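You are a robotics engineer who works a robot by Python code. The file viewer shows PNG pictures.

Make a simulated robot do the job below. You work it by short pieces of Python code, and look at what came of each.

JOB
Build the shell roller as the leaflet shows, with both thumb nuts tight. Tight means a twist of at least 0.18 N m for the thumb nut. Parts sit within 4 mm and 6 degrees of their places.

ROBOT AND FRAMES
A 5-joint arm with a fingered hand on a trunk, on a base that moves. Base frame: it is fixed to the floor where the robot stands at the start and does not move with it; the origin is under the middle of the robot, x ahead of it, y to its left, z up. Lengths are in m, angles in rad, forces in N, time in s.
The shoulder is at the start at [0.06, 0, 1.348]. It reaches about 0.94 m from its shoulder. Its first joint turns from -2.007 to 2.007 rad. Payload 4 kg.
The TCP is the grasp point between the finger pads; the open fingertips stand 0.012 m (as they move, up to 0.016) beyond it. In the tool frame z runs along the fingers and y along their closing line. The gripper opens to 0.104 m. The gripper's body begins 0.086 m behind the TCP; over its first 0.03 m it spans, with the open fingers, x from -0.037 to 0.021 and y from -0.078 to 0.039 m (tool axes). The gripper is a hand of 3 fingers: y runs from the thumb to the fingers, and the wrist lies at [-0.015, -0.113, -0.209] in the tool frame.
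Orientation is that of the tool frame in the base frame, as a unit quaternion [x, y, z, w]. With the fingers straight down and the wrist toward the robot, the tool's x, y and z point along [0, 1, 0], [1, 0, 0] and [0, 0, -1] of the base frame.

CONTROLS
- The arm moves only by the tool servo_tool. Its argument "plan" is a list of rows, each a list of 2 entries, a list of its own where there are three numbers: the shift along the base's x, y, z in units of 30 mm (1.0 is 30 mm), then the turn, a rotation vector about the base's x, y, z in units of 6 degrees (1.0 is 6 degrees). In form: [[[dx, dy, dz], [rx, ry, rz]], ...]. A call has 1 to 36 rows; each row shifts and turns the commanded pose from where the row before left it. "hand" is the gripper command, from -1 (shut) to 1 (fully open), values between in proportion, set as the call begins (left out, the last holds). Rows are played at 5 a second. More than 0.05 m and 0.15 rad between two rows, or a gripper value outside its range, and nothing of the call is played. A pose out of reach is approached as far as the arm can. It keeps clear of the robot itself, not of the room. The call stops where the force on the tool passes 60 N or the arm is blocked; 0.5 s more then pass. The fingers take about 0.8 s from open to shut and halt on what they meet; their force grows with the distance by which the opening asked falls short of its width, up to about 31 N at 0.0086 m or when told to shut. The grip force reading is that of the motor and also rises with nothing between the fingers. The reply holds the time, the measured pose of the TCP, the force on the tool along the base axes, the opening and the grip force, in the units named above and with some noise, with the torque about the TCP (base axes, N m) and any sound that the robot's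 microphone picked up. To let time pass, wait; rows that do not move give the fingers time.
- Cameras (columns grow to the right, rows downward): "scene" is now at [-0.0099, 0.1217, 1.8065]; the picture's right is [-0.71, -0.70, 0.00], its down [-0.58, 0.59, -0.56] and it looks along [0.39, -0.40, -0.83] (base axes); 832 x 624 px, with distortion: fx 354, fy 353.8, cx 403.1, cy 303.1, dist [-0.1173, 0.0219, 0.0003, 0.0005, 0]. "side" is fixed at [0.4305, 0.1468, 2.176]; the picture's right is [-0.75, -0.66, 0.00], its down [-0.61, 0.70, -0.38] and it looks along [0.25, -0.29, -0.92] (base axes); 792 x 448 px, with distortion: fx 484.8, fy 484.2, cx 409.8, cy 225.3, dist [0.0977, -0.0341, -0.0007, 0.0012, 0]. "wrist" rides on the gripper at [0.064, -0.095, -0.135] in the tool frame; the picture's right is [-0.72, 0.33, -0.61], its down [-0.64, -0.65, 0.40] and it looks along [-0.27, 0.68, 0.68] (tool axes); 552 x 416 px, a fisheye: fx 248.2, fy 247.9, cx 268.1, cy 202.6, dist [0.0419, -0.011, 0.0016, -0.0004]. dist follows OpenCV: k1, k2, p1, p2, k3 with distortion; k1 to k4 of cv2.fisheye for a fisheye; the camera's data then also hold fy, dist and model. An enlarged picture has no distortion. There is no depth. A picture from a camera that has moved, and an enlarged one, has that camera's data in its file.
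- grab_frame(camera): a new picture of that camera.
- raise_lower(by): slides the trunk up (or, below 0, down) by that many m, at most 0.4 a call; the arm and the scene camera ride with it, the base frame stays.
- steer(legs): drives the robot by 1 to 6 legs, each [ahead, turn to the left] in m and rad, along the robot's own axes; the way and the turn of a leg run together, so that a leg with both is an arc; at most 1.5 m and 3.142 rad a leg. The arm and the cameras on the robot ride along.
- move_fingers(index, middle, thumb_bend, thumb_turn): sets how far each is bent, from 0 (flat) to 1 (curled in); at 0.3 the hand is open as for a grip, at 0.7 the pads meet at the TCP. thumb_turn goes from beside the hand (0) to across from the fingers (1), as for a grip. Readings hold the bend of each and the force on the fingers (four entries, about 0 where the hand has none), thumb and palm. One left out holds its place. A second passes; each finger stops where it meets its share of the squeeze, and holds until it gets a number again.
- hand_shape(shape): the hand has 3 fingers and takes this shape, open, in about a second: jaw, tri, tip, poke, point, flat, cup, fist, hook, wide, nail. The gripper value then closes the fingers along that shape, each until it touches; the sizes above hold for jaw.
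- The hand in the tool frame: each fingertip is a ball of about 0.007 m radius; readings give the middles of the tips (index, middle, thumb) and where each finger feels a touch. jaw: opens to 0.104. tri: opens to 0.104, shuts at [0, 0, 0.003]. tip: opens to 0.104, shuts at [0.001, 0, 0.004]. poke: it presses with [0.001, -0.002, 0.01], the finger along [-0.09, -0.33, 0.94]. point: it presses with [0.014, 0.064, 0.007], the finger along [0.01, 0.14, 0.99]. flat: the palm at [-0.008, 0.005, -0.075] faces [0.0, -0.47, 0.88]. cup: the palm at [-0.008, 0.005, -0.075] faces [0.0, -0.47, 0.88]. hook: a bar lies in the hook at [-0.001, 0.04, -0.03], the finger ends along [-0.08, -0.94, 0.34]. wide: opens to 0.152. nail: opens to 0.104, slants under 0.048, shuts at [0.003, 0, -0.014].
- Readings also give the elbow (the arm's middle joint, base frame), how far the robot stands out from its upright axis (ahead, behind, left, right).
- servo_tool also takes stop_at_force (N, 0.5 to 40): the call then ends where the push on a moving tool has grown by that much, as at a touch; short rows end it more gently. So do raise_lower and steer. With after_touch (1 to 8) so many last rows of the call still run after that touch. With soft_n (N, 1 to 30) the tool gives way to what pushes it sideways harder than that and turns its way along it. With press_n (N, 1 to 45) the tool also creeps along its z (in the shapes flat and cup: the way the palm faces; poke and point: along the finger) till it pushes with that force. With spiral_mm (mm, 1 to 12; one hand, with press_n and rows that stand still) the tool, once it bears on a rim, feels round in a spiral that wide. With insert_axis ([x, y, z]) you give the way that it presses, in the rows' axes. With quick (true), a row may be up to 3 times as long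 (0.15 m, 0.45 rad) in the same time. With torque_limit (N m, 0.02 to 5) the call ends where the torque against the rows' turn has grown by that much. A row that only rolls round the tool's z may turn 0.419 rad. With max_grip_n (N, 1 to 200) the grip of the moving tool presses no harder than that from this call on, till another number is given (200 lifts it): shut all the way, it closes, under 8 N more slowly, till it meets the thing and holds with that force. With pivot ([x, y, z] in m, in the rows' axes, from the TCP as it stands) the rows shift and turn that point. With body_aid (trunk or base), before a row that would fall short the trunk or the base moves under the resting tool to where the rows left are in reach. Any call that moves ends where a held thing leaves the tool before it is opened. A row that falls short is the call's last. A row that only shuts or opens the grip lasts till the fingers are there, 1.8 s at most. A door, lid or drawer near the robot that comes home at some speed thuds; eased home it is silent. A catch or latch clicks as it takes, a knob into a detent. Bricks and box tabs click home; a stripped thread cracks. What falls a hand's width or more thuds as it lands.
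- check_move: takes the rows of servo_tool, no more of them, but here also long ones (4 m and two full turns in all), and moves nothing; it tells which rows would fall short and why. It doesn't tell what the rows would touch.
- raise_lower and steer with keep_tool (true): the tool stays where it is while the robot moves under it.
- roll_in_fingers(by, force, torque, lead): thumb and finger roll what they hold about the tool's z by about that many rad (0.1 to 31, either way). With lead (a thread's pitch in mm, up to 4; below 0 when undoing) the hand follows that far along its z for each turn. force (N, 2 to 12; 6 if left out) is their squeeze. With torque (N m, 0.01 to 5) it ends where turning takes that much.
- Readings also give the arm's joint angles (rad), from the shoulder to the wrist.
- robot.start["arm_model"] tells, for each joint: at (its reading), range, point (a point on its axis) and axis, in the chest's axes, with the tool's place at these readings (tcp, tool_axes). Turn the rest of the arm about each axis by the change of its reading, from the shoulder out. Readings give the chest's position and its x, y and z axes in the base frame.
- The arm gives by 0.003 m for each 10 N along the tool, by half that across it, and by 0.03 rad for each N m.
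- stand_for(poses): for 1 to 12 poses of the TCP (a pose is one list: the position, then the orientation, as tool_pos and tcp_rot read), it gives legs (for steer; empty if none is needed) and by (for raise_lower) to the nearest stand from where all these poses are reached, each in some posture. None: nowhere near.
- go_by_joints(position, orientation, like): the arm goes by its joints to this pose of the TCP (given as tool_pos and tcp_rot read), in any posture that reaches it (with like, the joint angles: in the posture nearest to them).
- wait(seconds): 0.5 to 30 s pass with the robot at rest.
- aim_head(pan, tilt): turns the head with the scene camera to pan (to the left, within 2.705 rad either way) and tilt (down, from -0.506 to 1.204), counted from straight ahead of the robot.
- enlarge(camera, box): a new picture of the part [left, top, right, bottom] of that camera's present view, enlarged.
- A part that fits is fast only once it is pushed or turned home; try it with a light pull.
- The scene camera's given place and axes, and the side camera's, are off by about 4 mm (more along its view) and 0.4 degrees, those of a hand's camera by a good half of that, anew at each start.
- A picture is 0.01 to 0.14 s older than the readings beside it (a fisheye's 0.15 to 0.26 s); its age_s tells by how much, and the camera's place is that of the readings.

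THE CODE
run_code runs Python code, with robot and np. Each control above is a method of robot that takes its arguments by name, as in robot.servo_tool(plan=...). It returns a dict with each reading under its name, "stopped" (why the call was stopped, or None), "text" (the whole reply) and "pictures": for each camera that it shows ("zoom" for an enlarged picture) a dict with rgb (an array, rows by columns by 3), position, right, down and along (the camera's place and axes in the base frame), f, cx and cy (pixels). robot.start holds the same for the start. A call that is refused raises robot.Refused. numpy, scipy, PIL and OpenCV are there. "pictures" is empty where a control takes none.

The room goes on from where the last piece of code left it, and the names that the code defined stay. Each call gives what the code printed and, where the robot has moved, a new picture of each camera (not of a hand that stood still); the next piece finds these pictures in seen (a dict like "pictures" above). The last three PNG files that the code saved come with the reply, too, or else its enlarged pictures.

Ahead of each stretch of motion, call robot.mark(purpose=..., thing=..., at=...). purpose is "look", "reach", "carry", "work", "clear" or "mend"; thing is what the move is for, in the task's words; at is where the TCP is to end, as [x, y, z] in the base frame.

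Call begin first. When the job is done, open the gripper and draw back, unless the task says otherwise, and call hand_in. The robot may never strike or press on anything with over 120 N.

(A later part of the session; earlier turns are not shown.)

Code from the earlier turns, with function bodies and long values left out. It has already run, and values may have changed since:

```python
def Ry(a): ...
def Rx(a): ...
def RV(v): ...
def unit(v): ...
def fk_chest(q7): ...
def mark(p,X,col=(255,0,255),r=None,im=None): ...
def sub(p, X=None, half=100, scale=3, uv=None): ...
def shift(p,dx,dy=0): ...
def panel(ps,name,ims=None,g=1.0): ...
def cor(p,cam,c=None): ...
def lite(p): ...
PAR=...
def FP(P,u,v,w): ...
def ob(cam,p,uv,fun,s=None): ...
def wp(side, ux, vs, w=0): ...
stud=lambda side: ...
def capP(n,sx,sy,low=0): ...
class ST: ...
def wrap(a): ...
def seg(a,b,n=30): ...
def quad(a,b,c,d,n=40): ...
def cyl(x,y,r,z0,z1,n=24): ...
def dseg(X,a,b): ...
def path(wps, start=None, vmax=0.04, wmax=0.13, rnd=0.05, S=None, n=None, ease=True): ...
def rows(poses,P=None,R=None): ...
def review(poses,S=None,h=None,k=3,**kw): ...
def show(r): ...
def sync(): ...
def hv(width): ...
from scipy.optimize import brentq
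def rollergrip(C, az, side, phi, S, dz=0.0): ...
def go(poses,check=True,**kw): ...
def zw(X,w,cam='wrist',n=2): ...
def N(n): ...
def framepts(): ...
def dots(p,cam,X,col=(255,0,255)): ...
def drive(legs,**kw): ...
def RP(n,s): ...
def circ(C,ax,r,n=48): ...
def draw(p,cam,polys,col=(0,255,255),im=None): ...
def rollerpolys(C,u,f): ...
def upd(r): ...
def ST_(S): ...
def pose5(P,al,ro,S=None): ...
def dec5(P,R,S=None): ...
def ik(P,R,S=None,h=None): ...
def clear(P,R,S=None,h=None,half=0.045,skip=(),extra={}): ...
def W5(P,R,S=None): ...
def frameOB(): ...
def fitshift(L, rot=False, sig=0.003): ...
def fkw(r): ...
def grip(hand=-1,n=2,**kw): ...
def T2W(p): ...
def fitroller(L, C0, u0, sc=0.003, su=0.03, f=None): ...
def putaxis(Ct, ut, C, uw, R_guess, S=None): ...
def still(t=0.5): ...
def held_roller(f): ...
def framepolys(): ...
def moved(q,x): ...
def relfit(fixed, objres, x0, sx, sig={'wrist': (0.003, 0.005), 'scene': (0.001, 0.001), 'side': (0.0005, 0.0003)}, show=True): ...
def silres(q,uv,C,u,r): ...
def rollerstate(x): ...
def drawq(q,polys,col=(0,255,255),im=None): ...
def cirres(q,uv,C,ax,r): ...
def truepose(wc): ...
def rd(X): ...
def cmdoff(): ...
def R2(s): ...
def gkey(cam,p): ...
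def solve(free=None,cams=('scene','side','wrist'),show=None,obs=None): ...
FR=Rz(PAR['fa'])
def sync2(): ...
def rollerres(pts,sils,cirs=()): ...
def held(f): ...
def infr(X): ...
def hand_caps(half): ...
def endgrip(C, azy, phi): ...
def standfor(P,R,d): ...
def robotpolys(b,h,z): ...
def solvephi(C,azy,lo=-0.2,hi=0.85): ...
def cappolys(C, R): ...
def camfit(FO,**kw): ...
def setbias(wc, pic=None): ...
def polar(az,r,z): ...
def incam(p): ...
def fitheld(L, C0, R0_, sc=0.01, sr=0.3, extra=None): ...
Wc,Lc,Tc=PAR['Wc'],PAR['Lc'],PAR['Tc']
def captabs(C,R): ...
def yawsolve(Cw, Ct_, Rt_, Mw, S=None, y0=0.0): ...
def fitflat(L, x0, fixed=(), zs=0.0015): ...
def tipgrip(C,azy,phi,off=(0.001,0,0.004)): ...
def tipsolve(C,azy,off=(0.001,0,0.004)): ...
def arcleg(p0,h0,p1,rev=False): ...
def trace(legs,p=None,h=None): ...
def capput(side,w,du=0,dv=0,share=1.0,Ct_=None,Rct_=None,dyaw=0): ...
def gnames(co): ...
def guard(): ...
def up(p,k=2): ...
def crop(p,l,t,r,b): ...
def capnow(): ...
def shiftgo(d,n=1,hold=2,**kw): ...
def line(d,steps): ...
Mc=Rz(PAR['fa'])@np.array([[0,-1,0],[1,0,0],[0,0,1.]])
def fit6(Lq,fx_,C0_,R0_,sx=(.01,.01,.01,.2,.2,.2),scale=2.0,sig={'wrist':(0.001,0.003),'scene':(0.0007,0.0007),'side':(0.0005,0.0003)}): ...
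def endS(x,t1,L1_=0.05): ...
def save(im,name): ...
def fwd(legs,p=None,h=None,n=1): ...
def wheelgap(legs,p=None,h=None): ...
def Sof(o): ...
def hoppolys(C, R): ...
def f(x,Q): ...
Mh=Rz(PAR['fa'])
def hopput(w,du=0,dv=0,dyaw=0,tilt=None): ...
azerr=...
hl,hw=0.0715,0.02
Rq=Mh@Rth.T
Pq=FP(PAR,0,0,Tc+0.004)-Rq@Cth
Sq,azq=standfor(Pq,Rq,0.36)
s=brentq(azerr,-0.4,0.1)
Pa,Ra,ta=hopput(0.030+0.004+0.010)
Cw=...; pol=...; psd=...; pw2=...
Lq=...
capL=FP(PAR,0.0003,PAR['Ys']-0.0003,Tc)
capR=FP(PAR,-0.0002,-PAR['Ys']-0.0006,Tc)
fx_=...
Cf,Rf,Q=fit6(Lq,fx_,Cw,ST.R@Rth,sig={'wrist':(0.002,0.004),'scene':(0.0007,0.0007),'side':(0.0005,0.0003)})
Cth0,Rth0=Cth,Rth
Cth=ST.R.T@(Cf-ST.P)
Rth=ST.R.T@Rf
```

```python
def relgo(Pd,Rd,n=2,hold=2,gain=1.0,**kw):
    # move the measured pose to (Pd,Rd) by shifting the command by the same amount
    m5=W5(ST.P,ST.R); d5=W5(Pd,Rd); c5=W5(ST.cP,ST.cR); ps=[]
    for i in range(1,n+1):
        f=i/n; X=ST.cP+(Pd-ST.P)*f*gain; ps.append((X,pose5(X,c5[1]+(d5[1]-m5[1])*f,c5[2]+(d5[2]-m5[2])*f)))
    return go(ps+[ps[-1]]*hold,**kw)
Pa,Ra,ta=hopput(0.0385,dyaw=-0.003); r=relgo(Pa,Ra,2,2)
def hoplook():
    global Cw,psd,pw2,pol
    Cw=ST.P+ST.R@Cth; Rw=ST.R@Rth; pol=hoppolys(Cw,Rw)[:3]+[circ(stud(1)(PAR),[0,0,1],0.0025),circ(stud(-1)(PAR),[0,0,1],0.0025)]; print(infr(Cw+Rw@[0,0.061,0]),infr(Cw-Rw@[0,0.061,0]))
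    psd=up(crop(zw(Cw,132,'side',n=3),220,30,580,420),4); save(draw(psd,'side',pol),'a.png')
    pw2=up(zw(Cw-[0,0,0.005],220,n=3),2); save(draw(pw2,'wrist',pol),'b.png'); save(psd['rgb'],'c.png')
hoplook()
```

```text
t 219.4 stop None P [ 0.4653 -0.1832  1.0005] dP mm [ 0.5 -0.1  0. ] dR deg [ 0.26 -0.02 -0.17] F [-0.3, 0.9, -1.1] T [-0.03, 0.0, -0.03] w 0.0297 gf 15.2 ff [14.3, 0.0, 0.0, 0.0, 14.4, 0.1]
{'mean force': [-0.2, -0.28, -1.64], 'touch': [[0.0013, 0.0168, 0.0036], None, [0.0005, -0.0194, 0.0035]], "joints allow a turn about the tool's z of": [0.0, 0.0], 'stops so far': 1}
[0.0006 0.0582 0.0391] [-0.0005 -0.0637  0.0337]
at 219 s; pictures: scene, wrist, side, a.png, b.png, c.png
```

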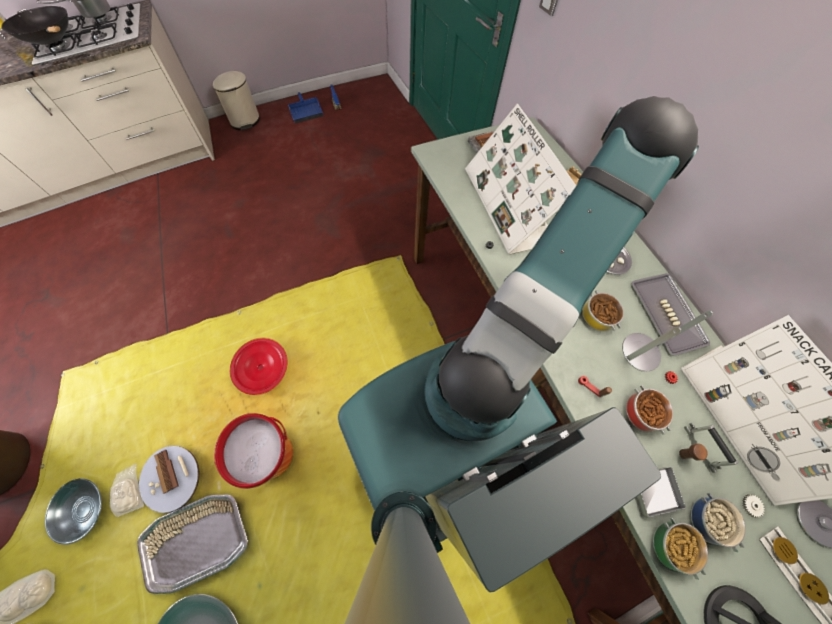

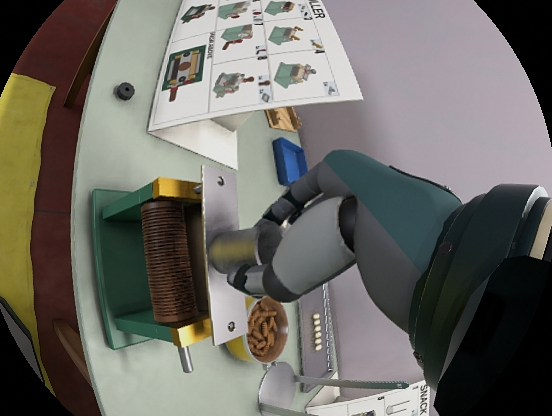

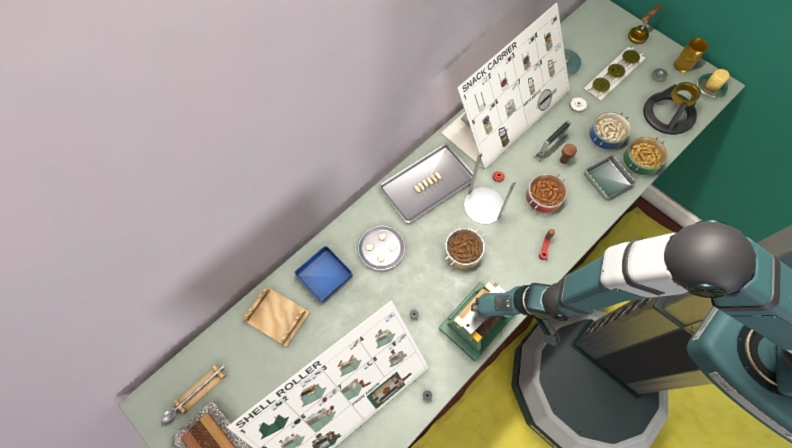

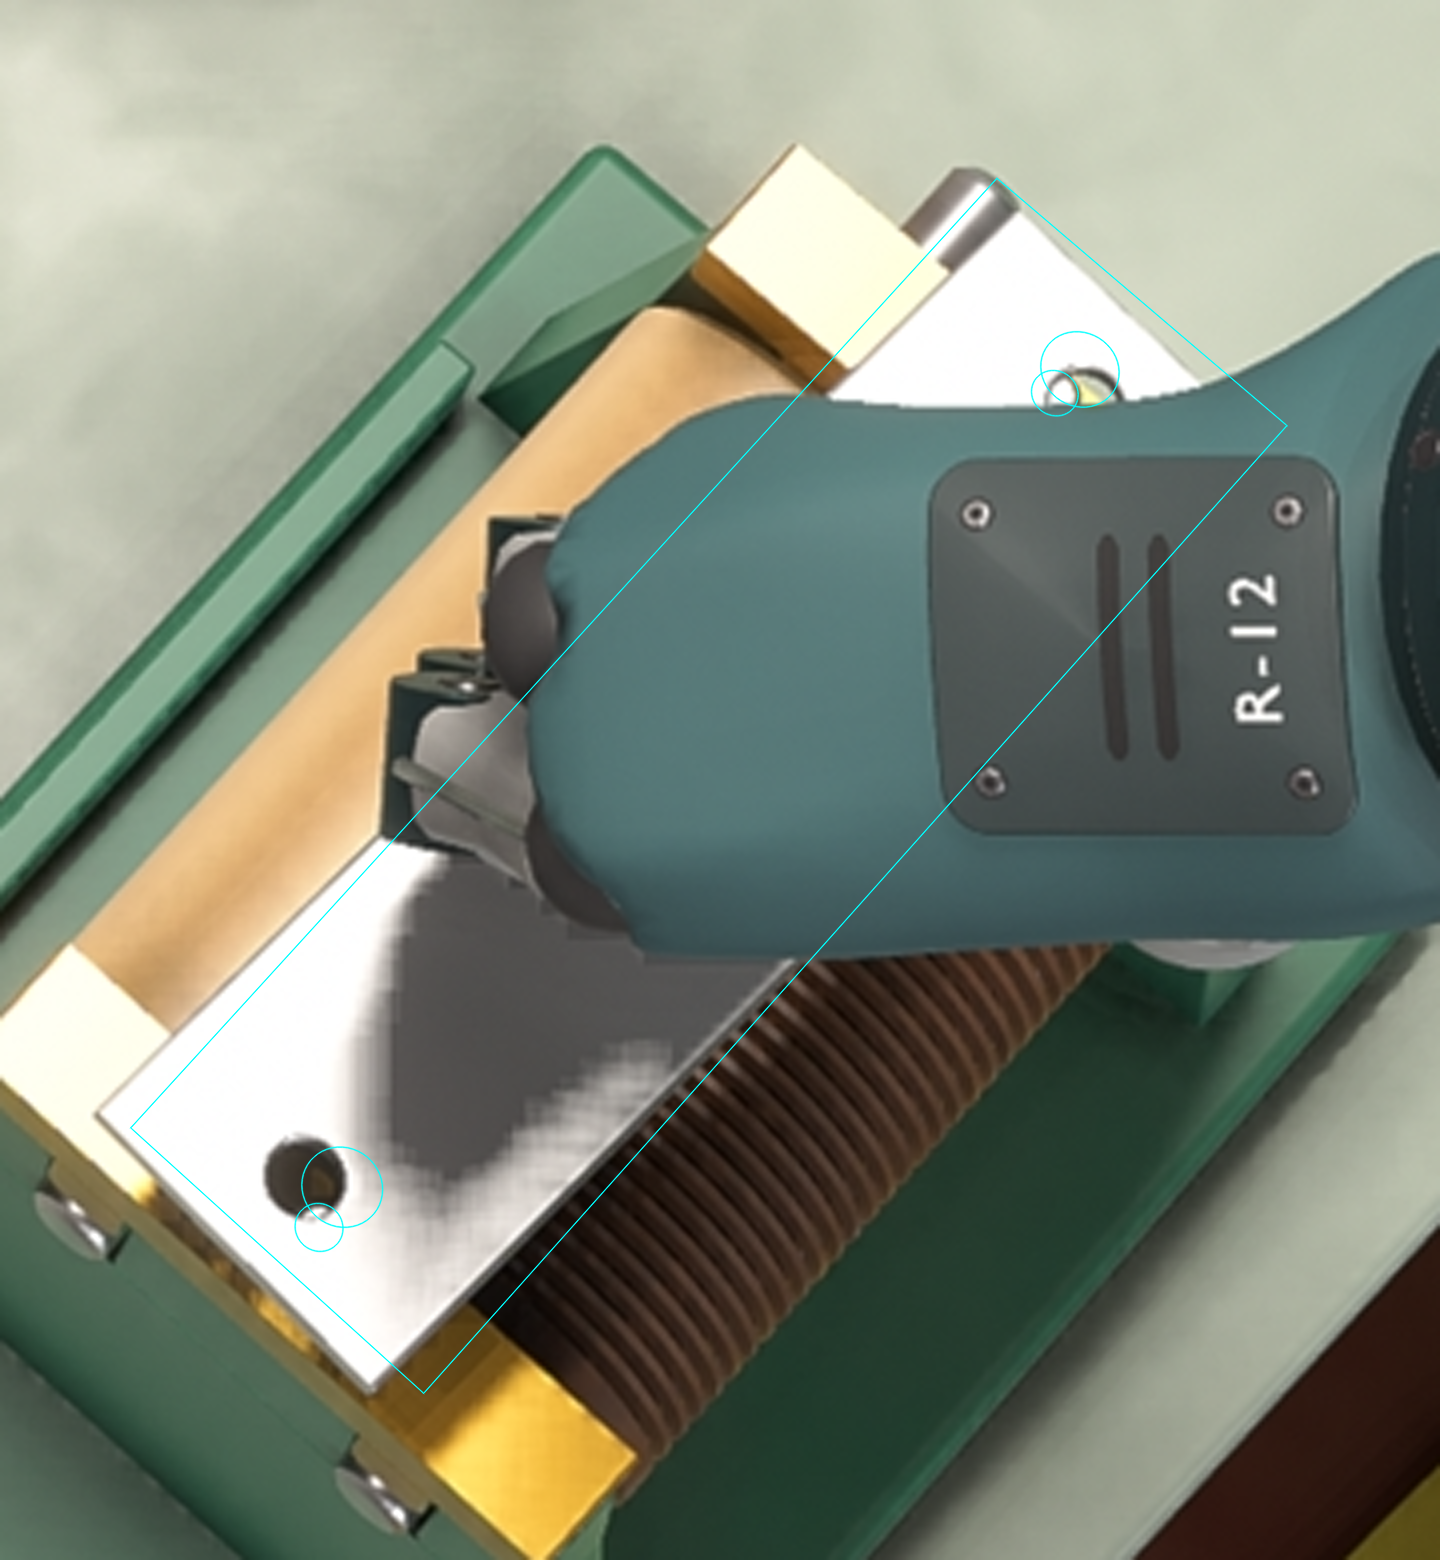

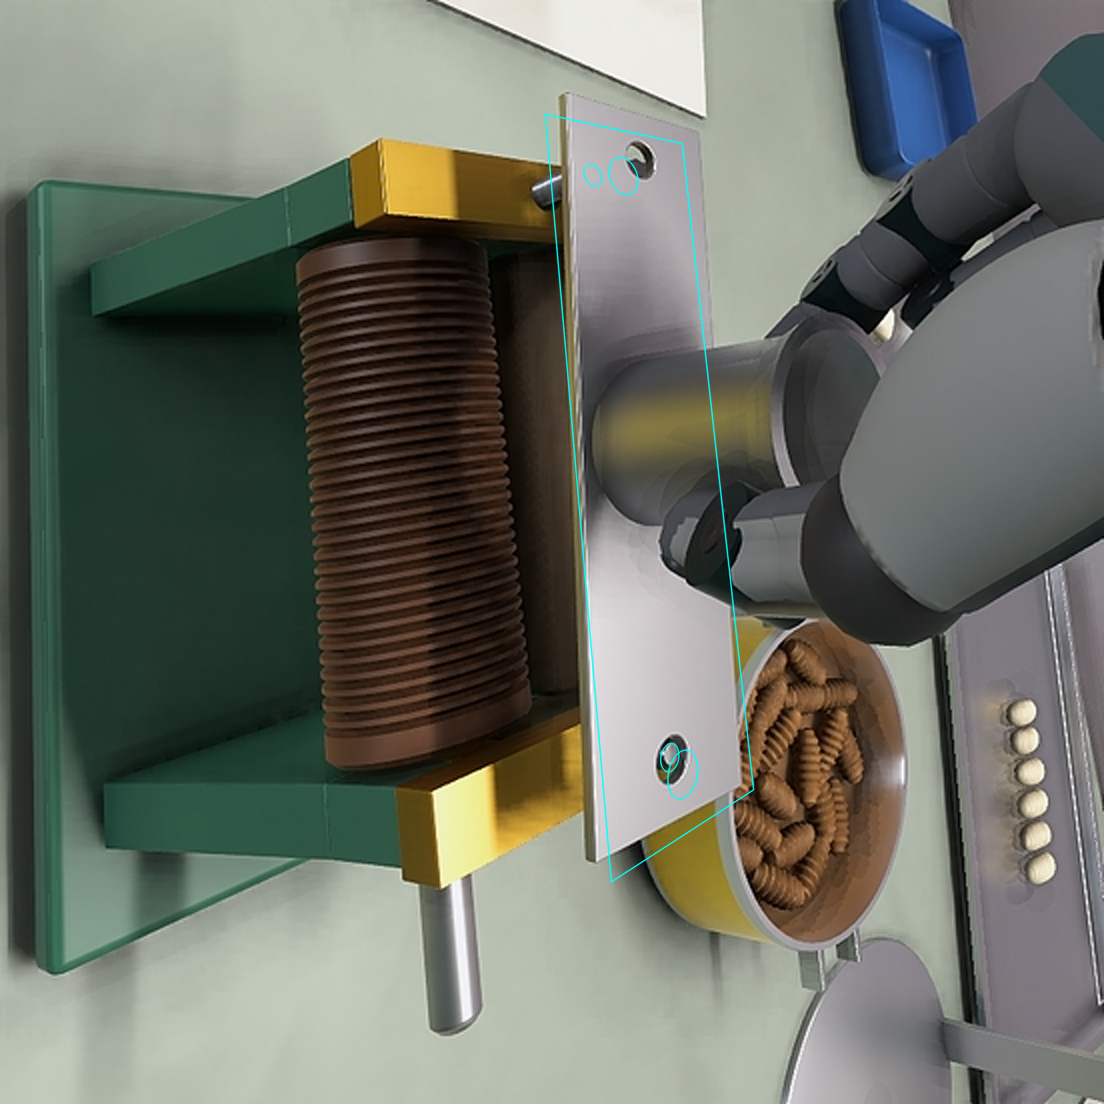

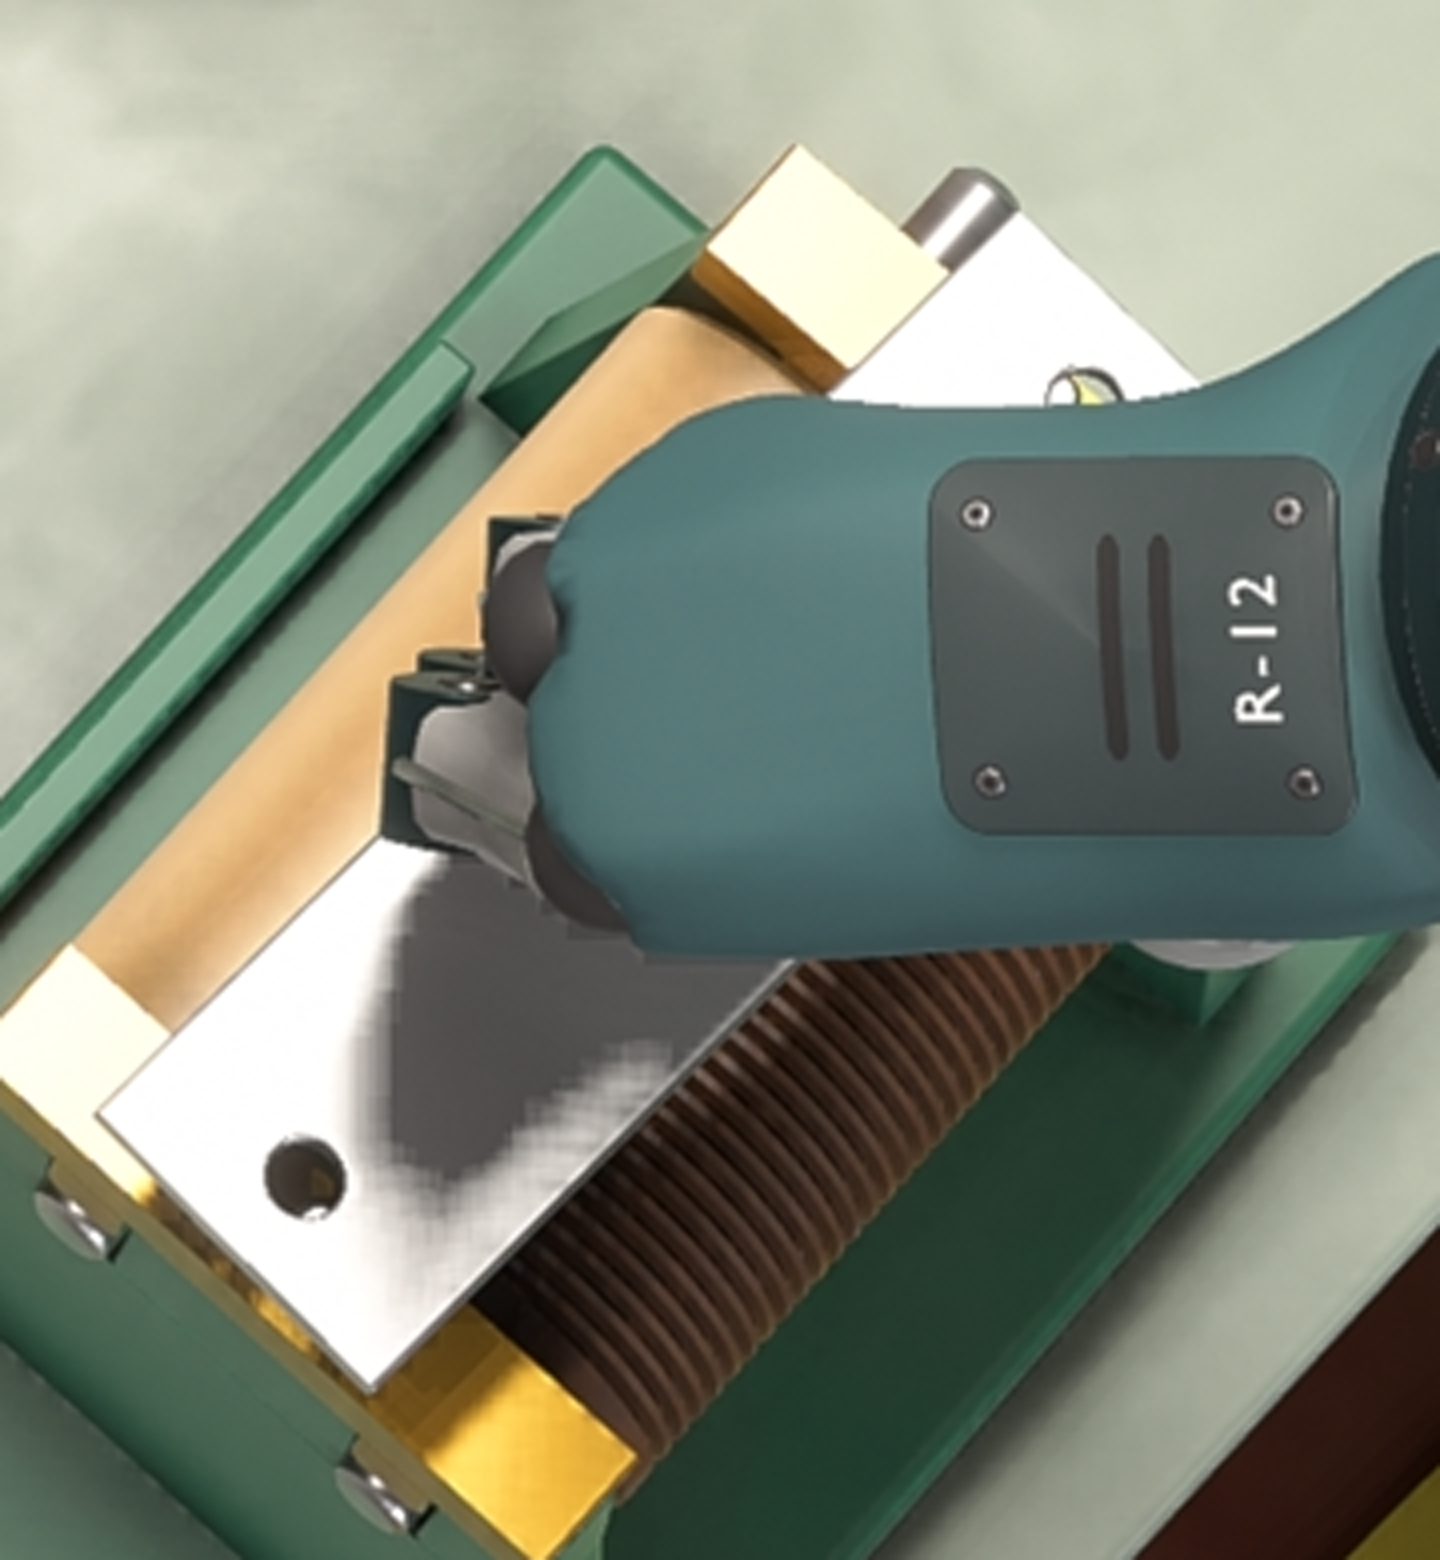

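```python
Lq=[('side',psd,(306,1176),(0,0.061,0)),('side',psd,(1085,404),(0,-0.061,0)),('side',psd,(1020,210),(hw,-hl,0)),('side',psd,(99,1113),(hw,hl,0)),('side',psd,(371,1386),(-hw,hl,0)),
('wrist',pw2,(640,161),(0,0.061,0)),('wrist',pw2,(672,759),(0,-0.061,0)),('wrist',pw2,(567,94),(-hw,hl,0)),('wrist',pw2,(698,131),(hw,hl,0)),('wrist',pw2,(597,862),(-hw,-hl,0)),('wrist',pw2,(742,780),(hw,-hl,0))]
fx_=[('wrist',pw2,(380,139),capL+Mc@[Wc,Lc,0]),('wrist',pw2,(385,215),capL+Mc@[-Wc,Lc,0]),('wrist',pw2,(433,793),capR+Mc@[Wc,Lc,0]),('wrist',pw2,(441,888),capR+Mc@[-Wc,Lc,0]),('wrist',pw2,(671,756),stud(-1)(PAR)),
('side',psd,(798,143),capR+Mc@[-Wc,-Lc,0]),('side',psd,(707,247),capR+Mc@[Wc,-Lc,0]),('side',psd,(73,946),capL+Mc@[-Wc,-Lc,0]),('side',psd,(636,1453),capL+Mc@[-Wc,Lc,0])]
Cf,Rf,Q=fit6(Lq,fx_,Cw,ST.R@Rth,sig={'wrist':(0.002,0.004),'scene':(0.0007,0.0007),'side':(0.0005,0.0003)})
print(infr(Cf),infr(Cf+Rf@[0,0.061,0]),infr(Cf-Rf@[0,0.061,0])); print(FR.T@Rf)
CthB,RthB=Cth,Rth; Cth=ST.R.T@(Cf-ST.P); Rth=ST.R.T@Rf; print(Cth,Rth); print(np.degrees(hopput(0.036)[2]),ST.r['fingertips'])
```

```text
fixed res [-2.  1. -0. -1. -0. -1.  0. -0.  0. -1. -0. -2.  1. -6. -6.  1.  3.  6.]
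obj res [-1.  2.  1.  1. -3.  1. -2. -2.  2.  1.  0. -0.  1.  1.  0. -0.  1.  2. -0.  1.  1.  2.]
x [  0.5   2.8   0.8   8.5   7.7 -52.4] sd [ 0.2  0.3  0.6  6.6 23.9  3.3]
wrist cam [-0.1 -0.4 -0.8 -1.8  0.1  1.1] scene [-0.  0. -0. -0. -0.  0.]
[0.0004 0.0001 0.0372] [0.0041 0.0609 0.0404] [-0.0033 -0.0607  0.0341]
[[ 0.9979  0.0613  0.0224]
 [-0.06    0.9968 -0.0537]
 [-0.0256  0.0522  0.9983]]
[ 0.0102 -0.0011  0.0318] [[-0.7039  0.6389 -0.3102]
 [ 0.6679  0.7441  0.017 ]
 [ 0.2417 -0.1952 -0.9505]]
0.5840884101687396 [[0.0009, 0.02, 0.0042], [-0.0091, -0.0018, -0.0592], [0.0016, -0.0244, 0.0036]]
at 219 s; pictures: none, as the robot has not moved
```

```python
Pa,Ra,ta=hopput(0.0368,dyaw=-0.008); print(np.degrees(ta)); r=relgo(Pa,Ra,2,3); hoplook()
```

```text
0.9326976424827118
t 220.5 stop None P [ 0.4649 -0.181   1.0006] dP mm [1.  0.9 0.5] dR deg [ 0.14  0.19 -0.12] F [0.3, -0.2, -1.6] T [0.0, -0.02, 0.02] w 0.0297 gf 14.9 ff [14.4, 0.1, 0.0, 0.0, 14.4, 0.1]
{'mean force': [0.16, 0.08, -1.76], 'touch': [[0.0008, 0.0163, 0.0044], None, [0.0005, -0.0193, 0.003]], "joints allow a turn about the tool's z of": [0.0, 0.0], 'stops so far': 1}
[0.0007 0.0619 0.0381] [-0.0001 -0.0601  0.0365]
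at 221 s; pictures: scene, wrist, side, a.png, b.png, c.png
```

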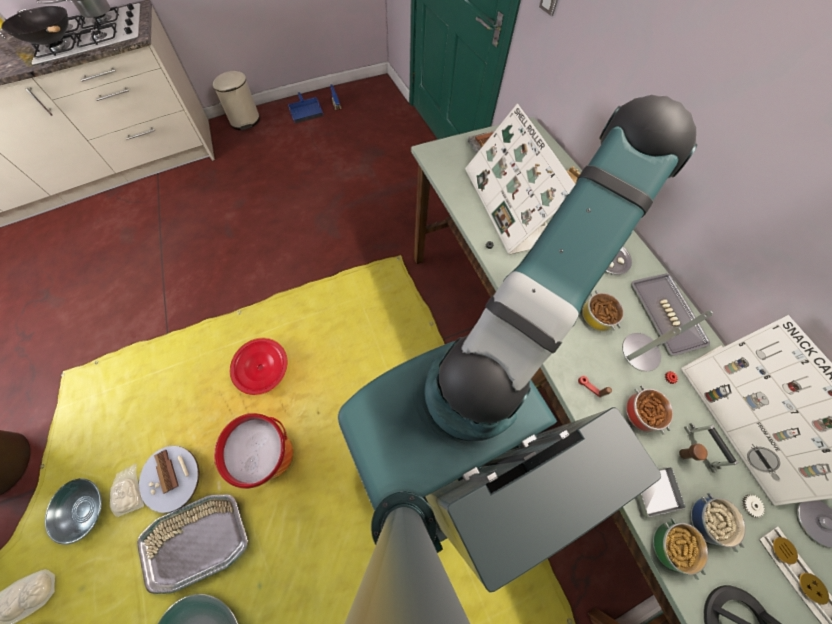

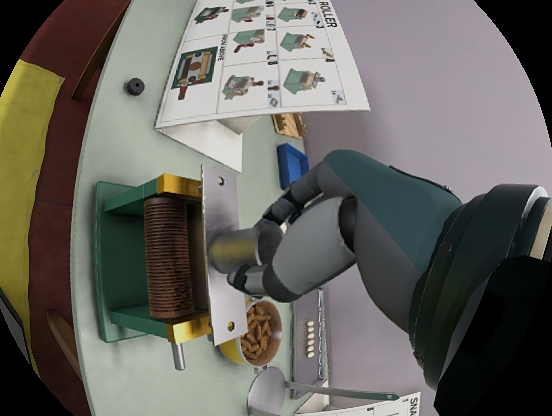

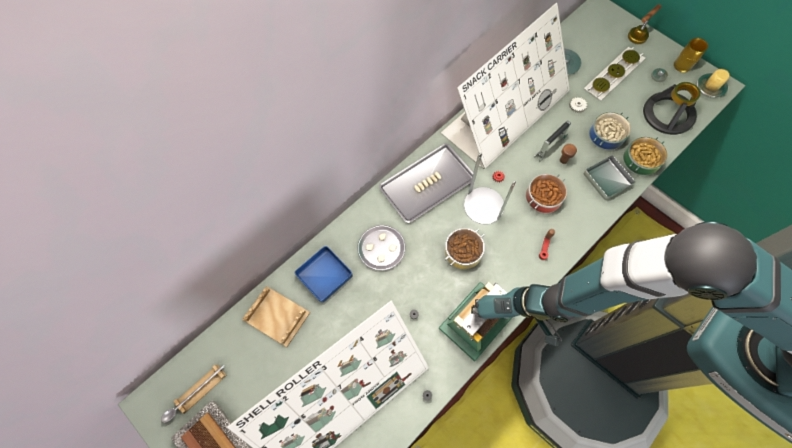

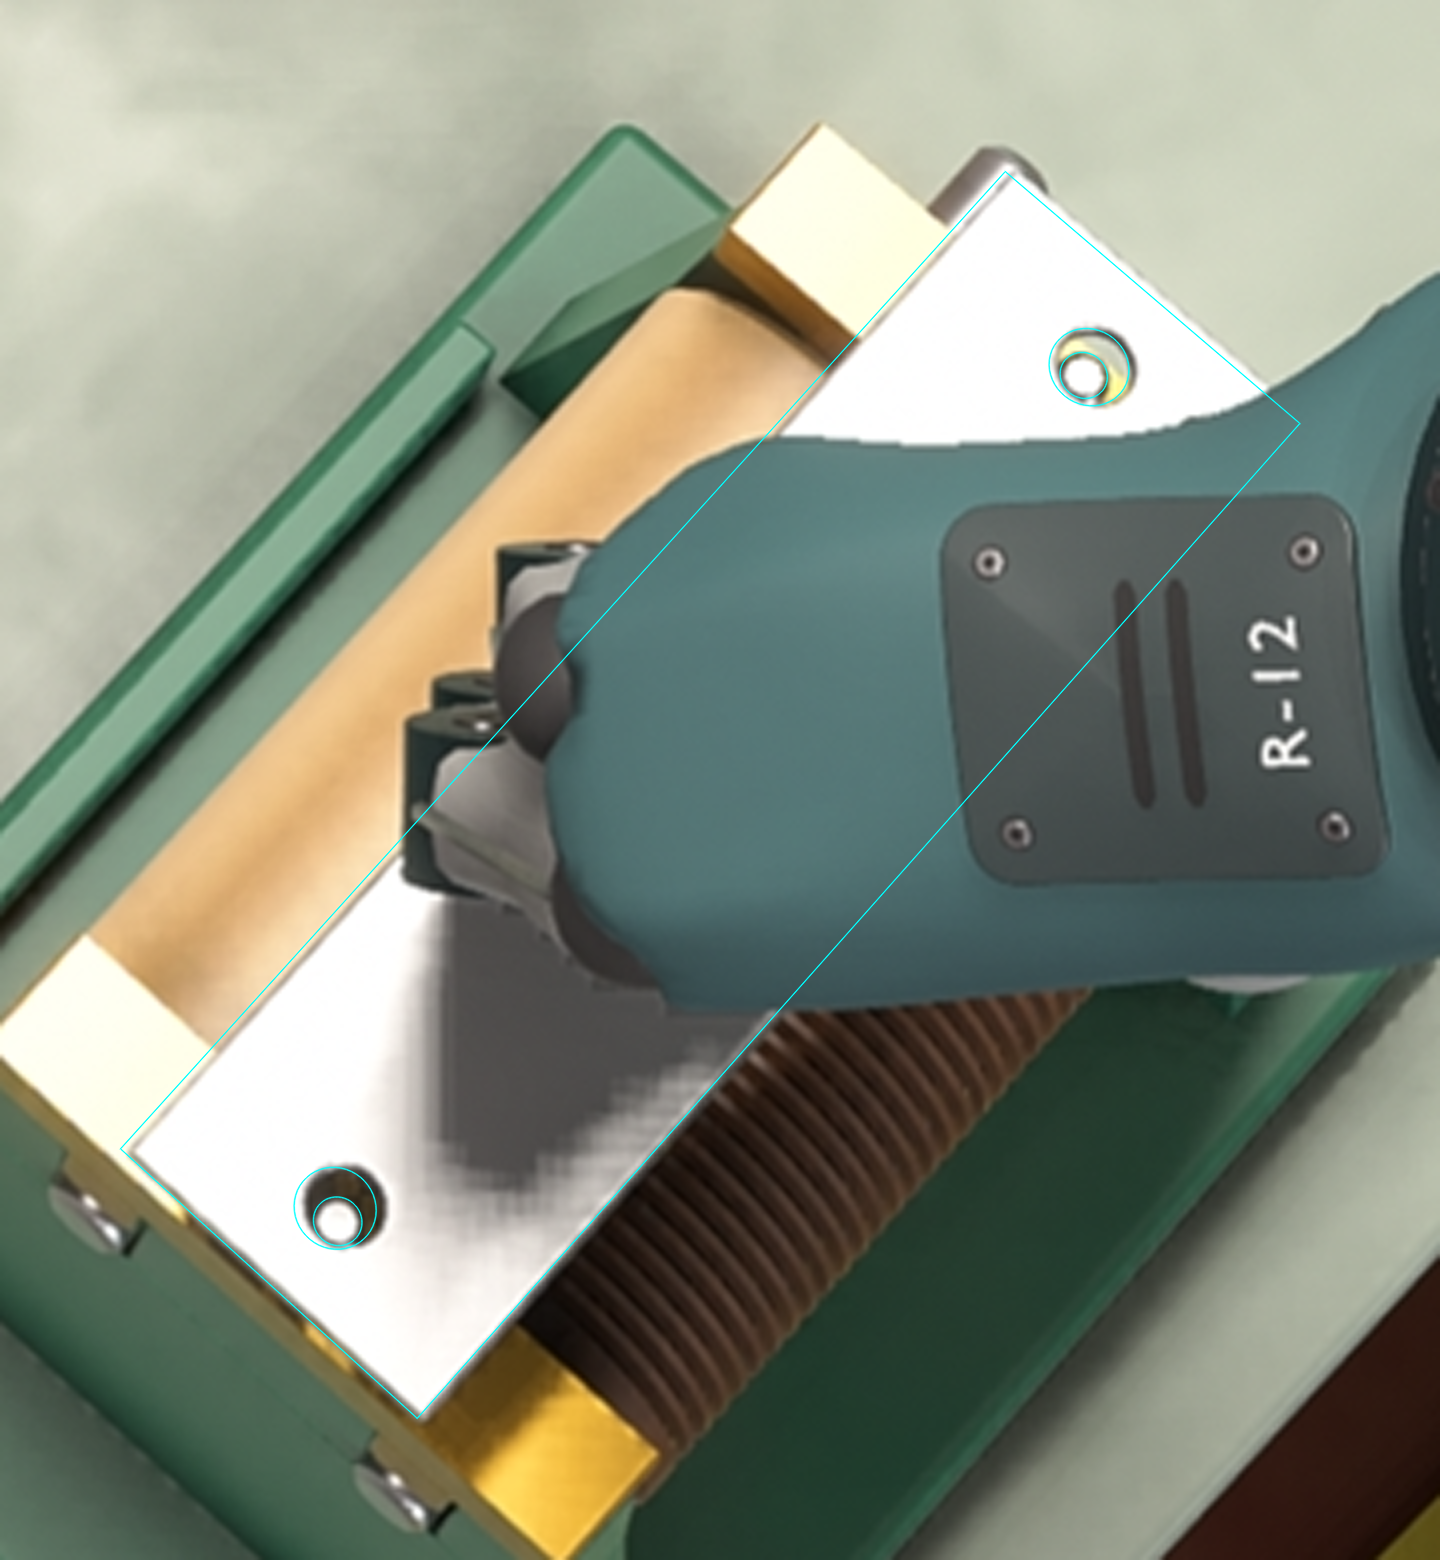

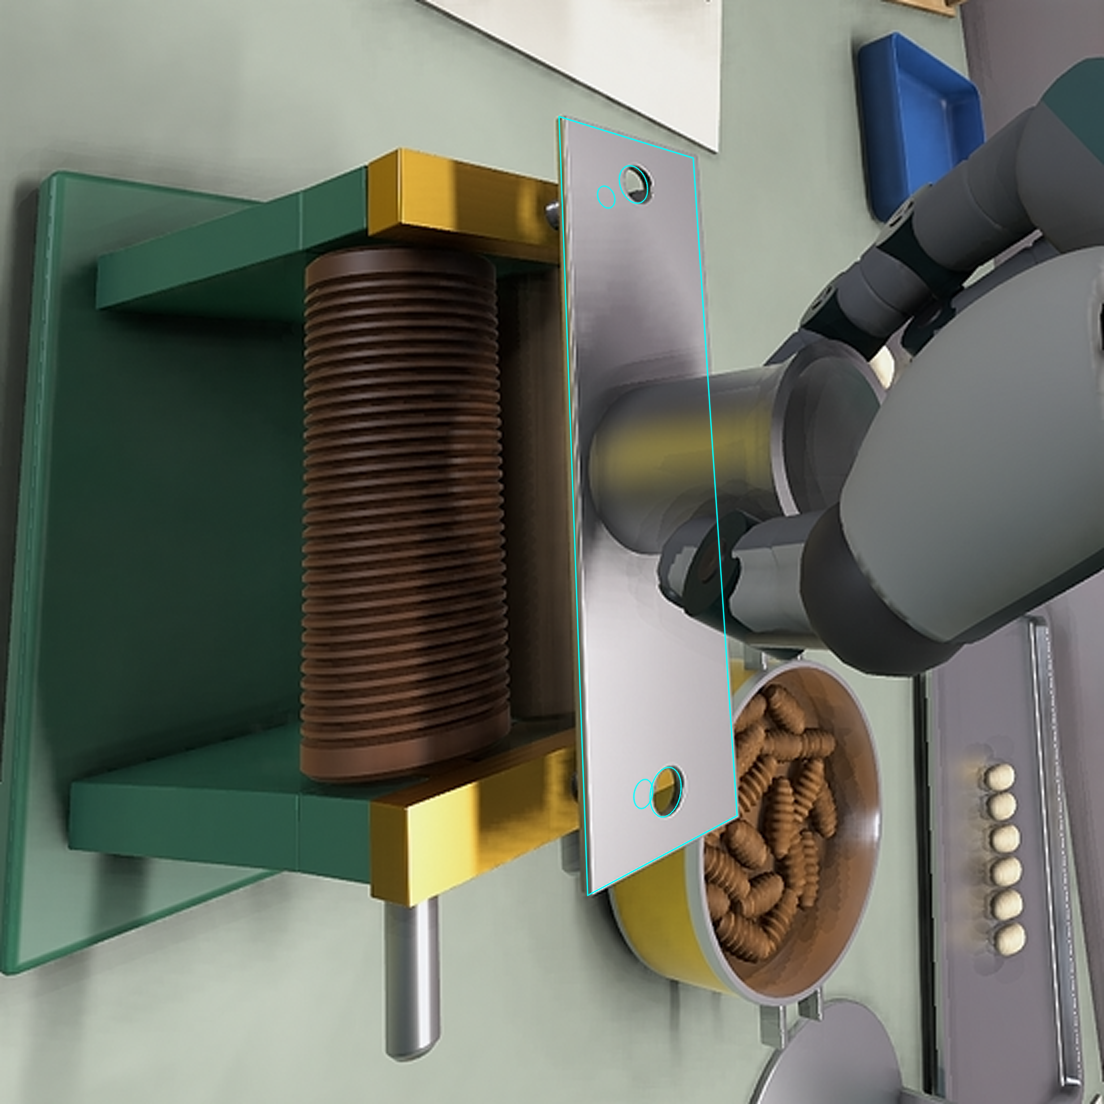

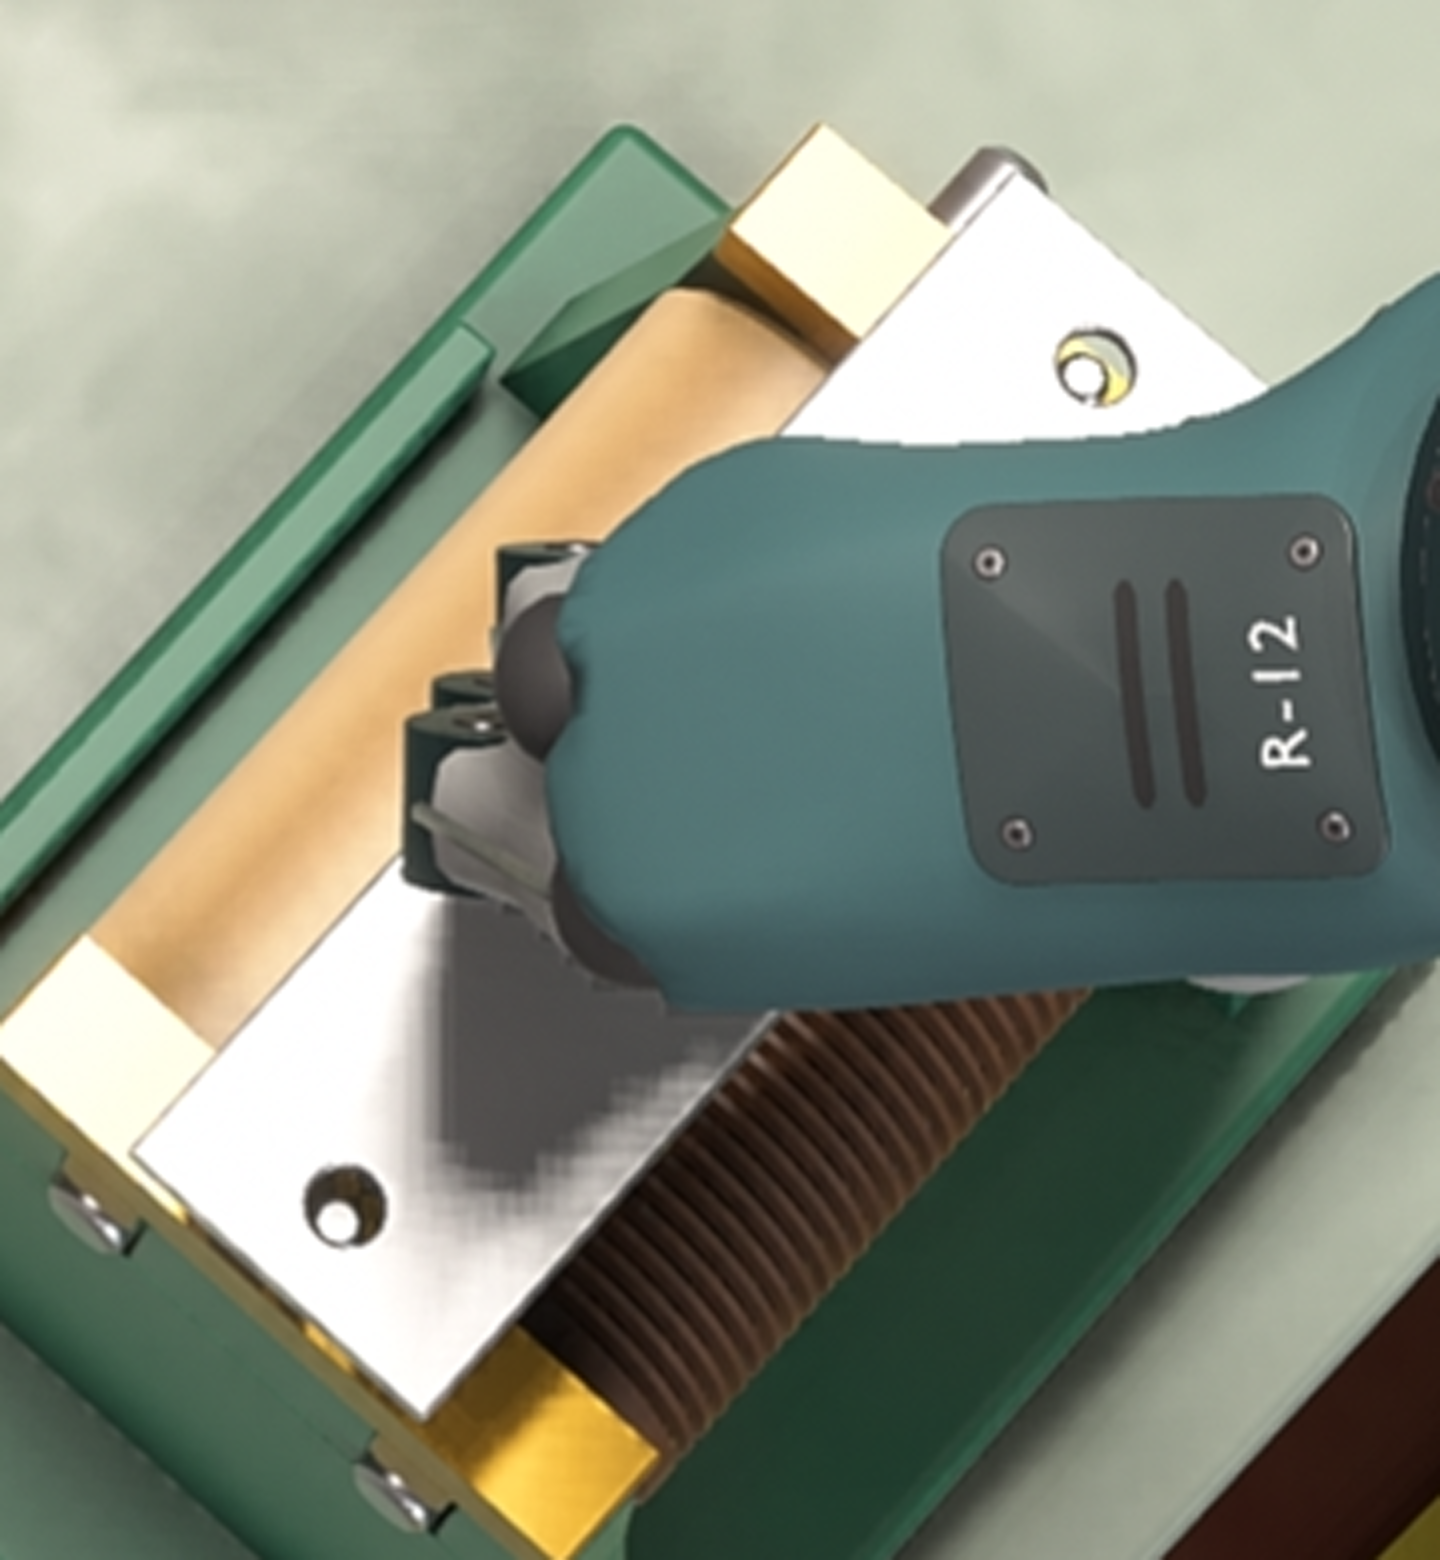

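```python
st=[[0.0002,-0.0001,-0.002]]+[[0,0,-0.002]]*2+[[0,0,-0.004]]*3+[[0,0,-0.002]]*3
r=go(line(None,st),stop_at_force=3.5); still(); print(ST.r['wrist_force']); hoplook()
```

```text
t 222.6 stop None P [ 0.4655 -0.1817  0.9773] dP mm [1.4 0.3 1.2] dR deg [ 0.01  0.11 -0.26] F [-0.8, 1.5, 0.9] T [-0.06, 0.06, -0.04] w 0.0296 gf 14.4 ff [15.5, 0.0, 0.0, 0.1, 14.5, 0.0]
{'touch': [[0.0011, 0.0167, 0.0047], None, [0.0002, -0.0185, 0.002]], "joints allow a turn about the tool's z of": [0.0, 0.0], 'stops so far': 1}
[-0.3, 2.8, -0.1]
[0.0015 0.0611 0.0147] [ 0.0003 -0.0609  0.0133]
at 223 s; pictures: scene, wrist, side, a.png, b.png, c.png
```

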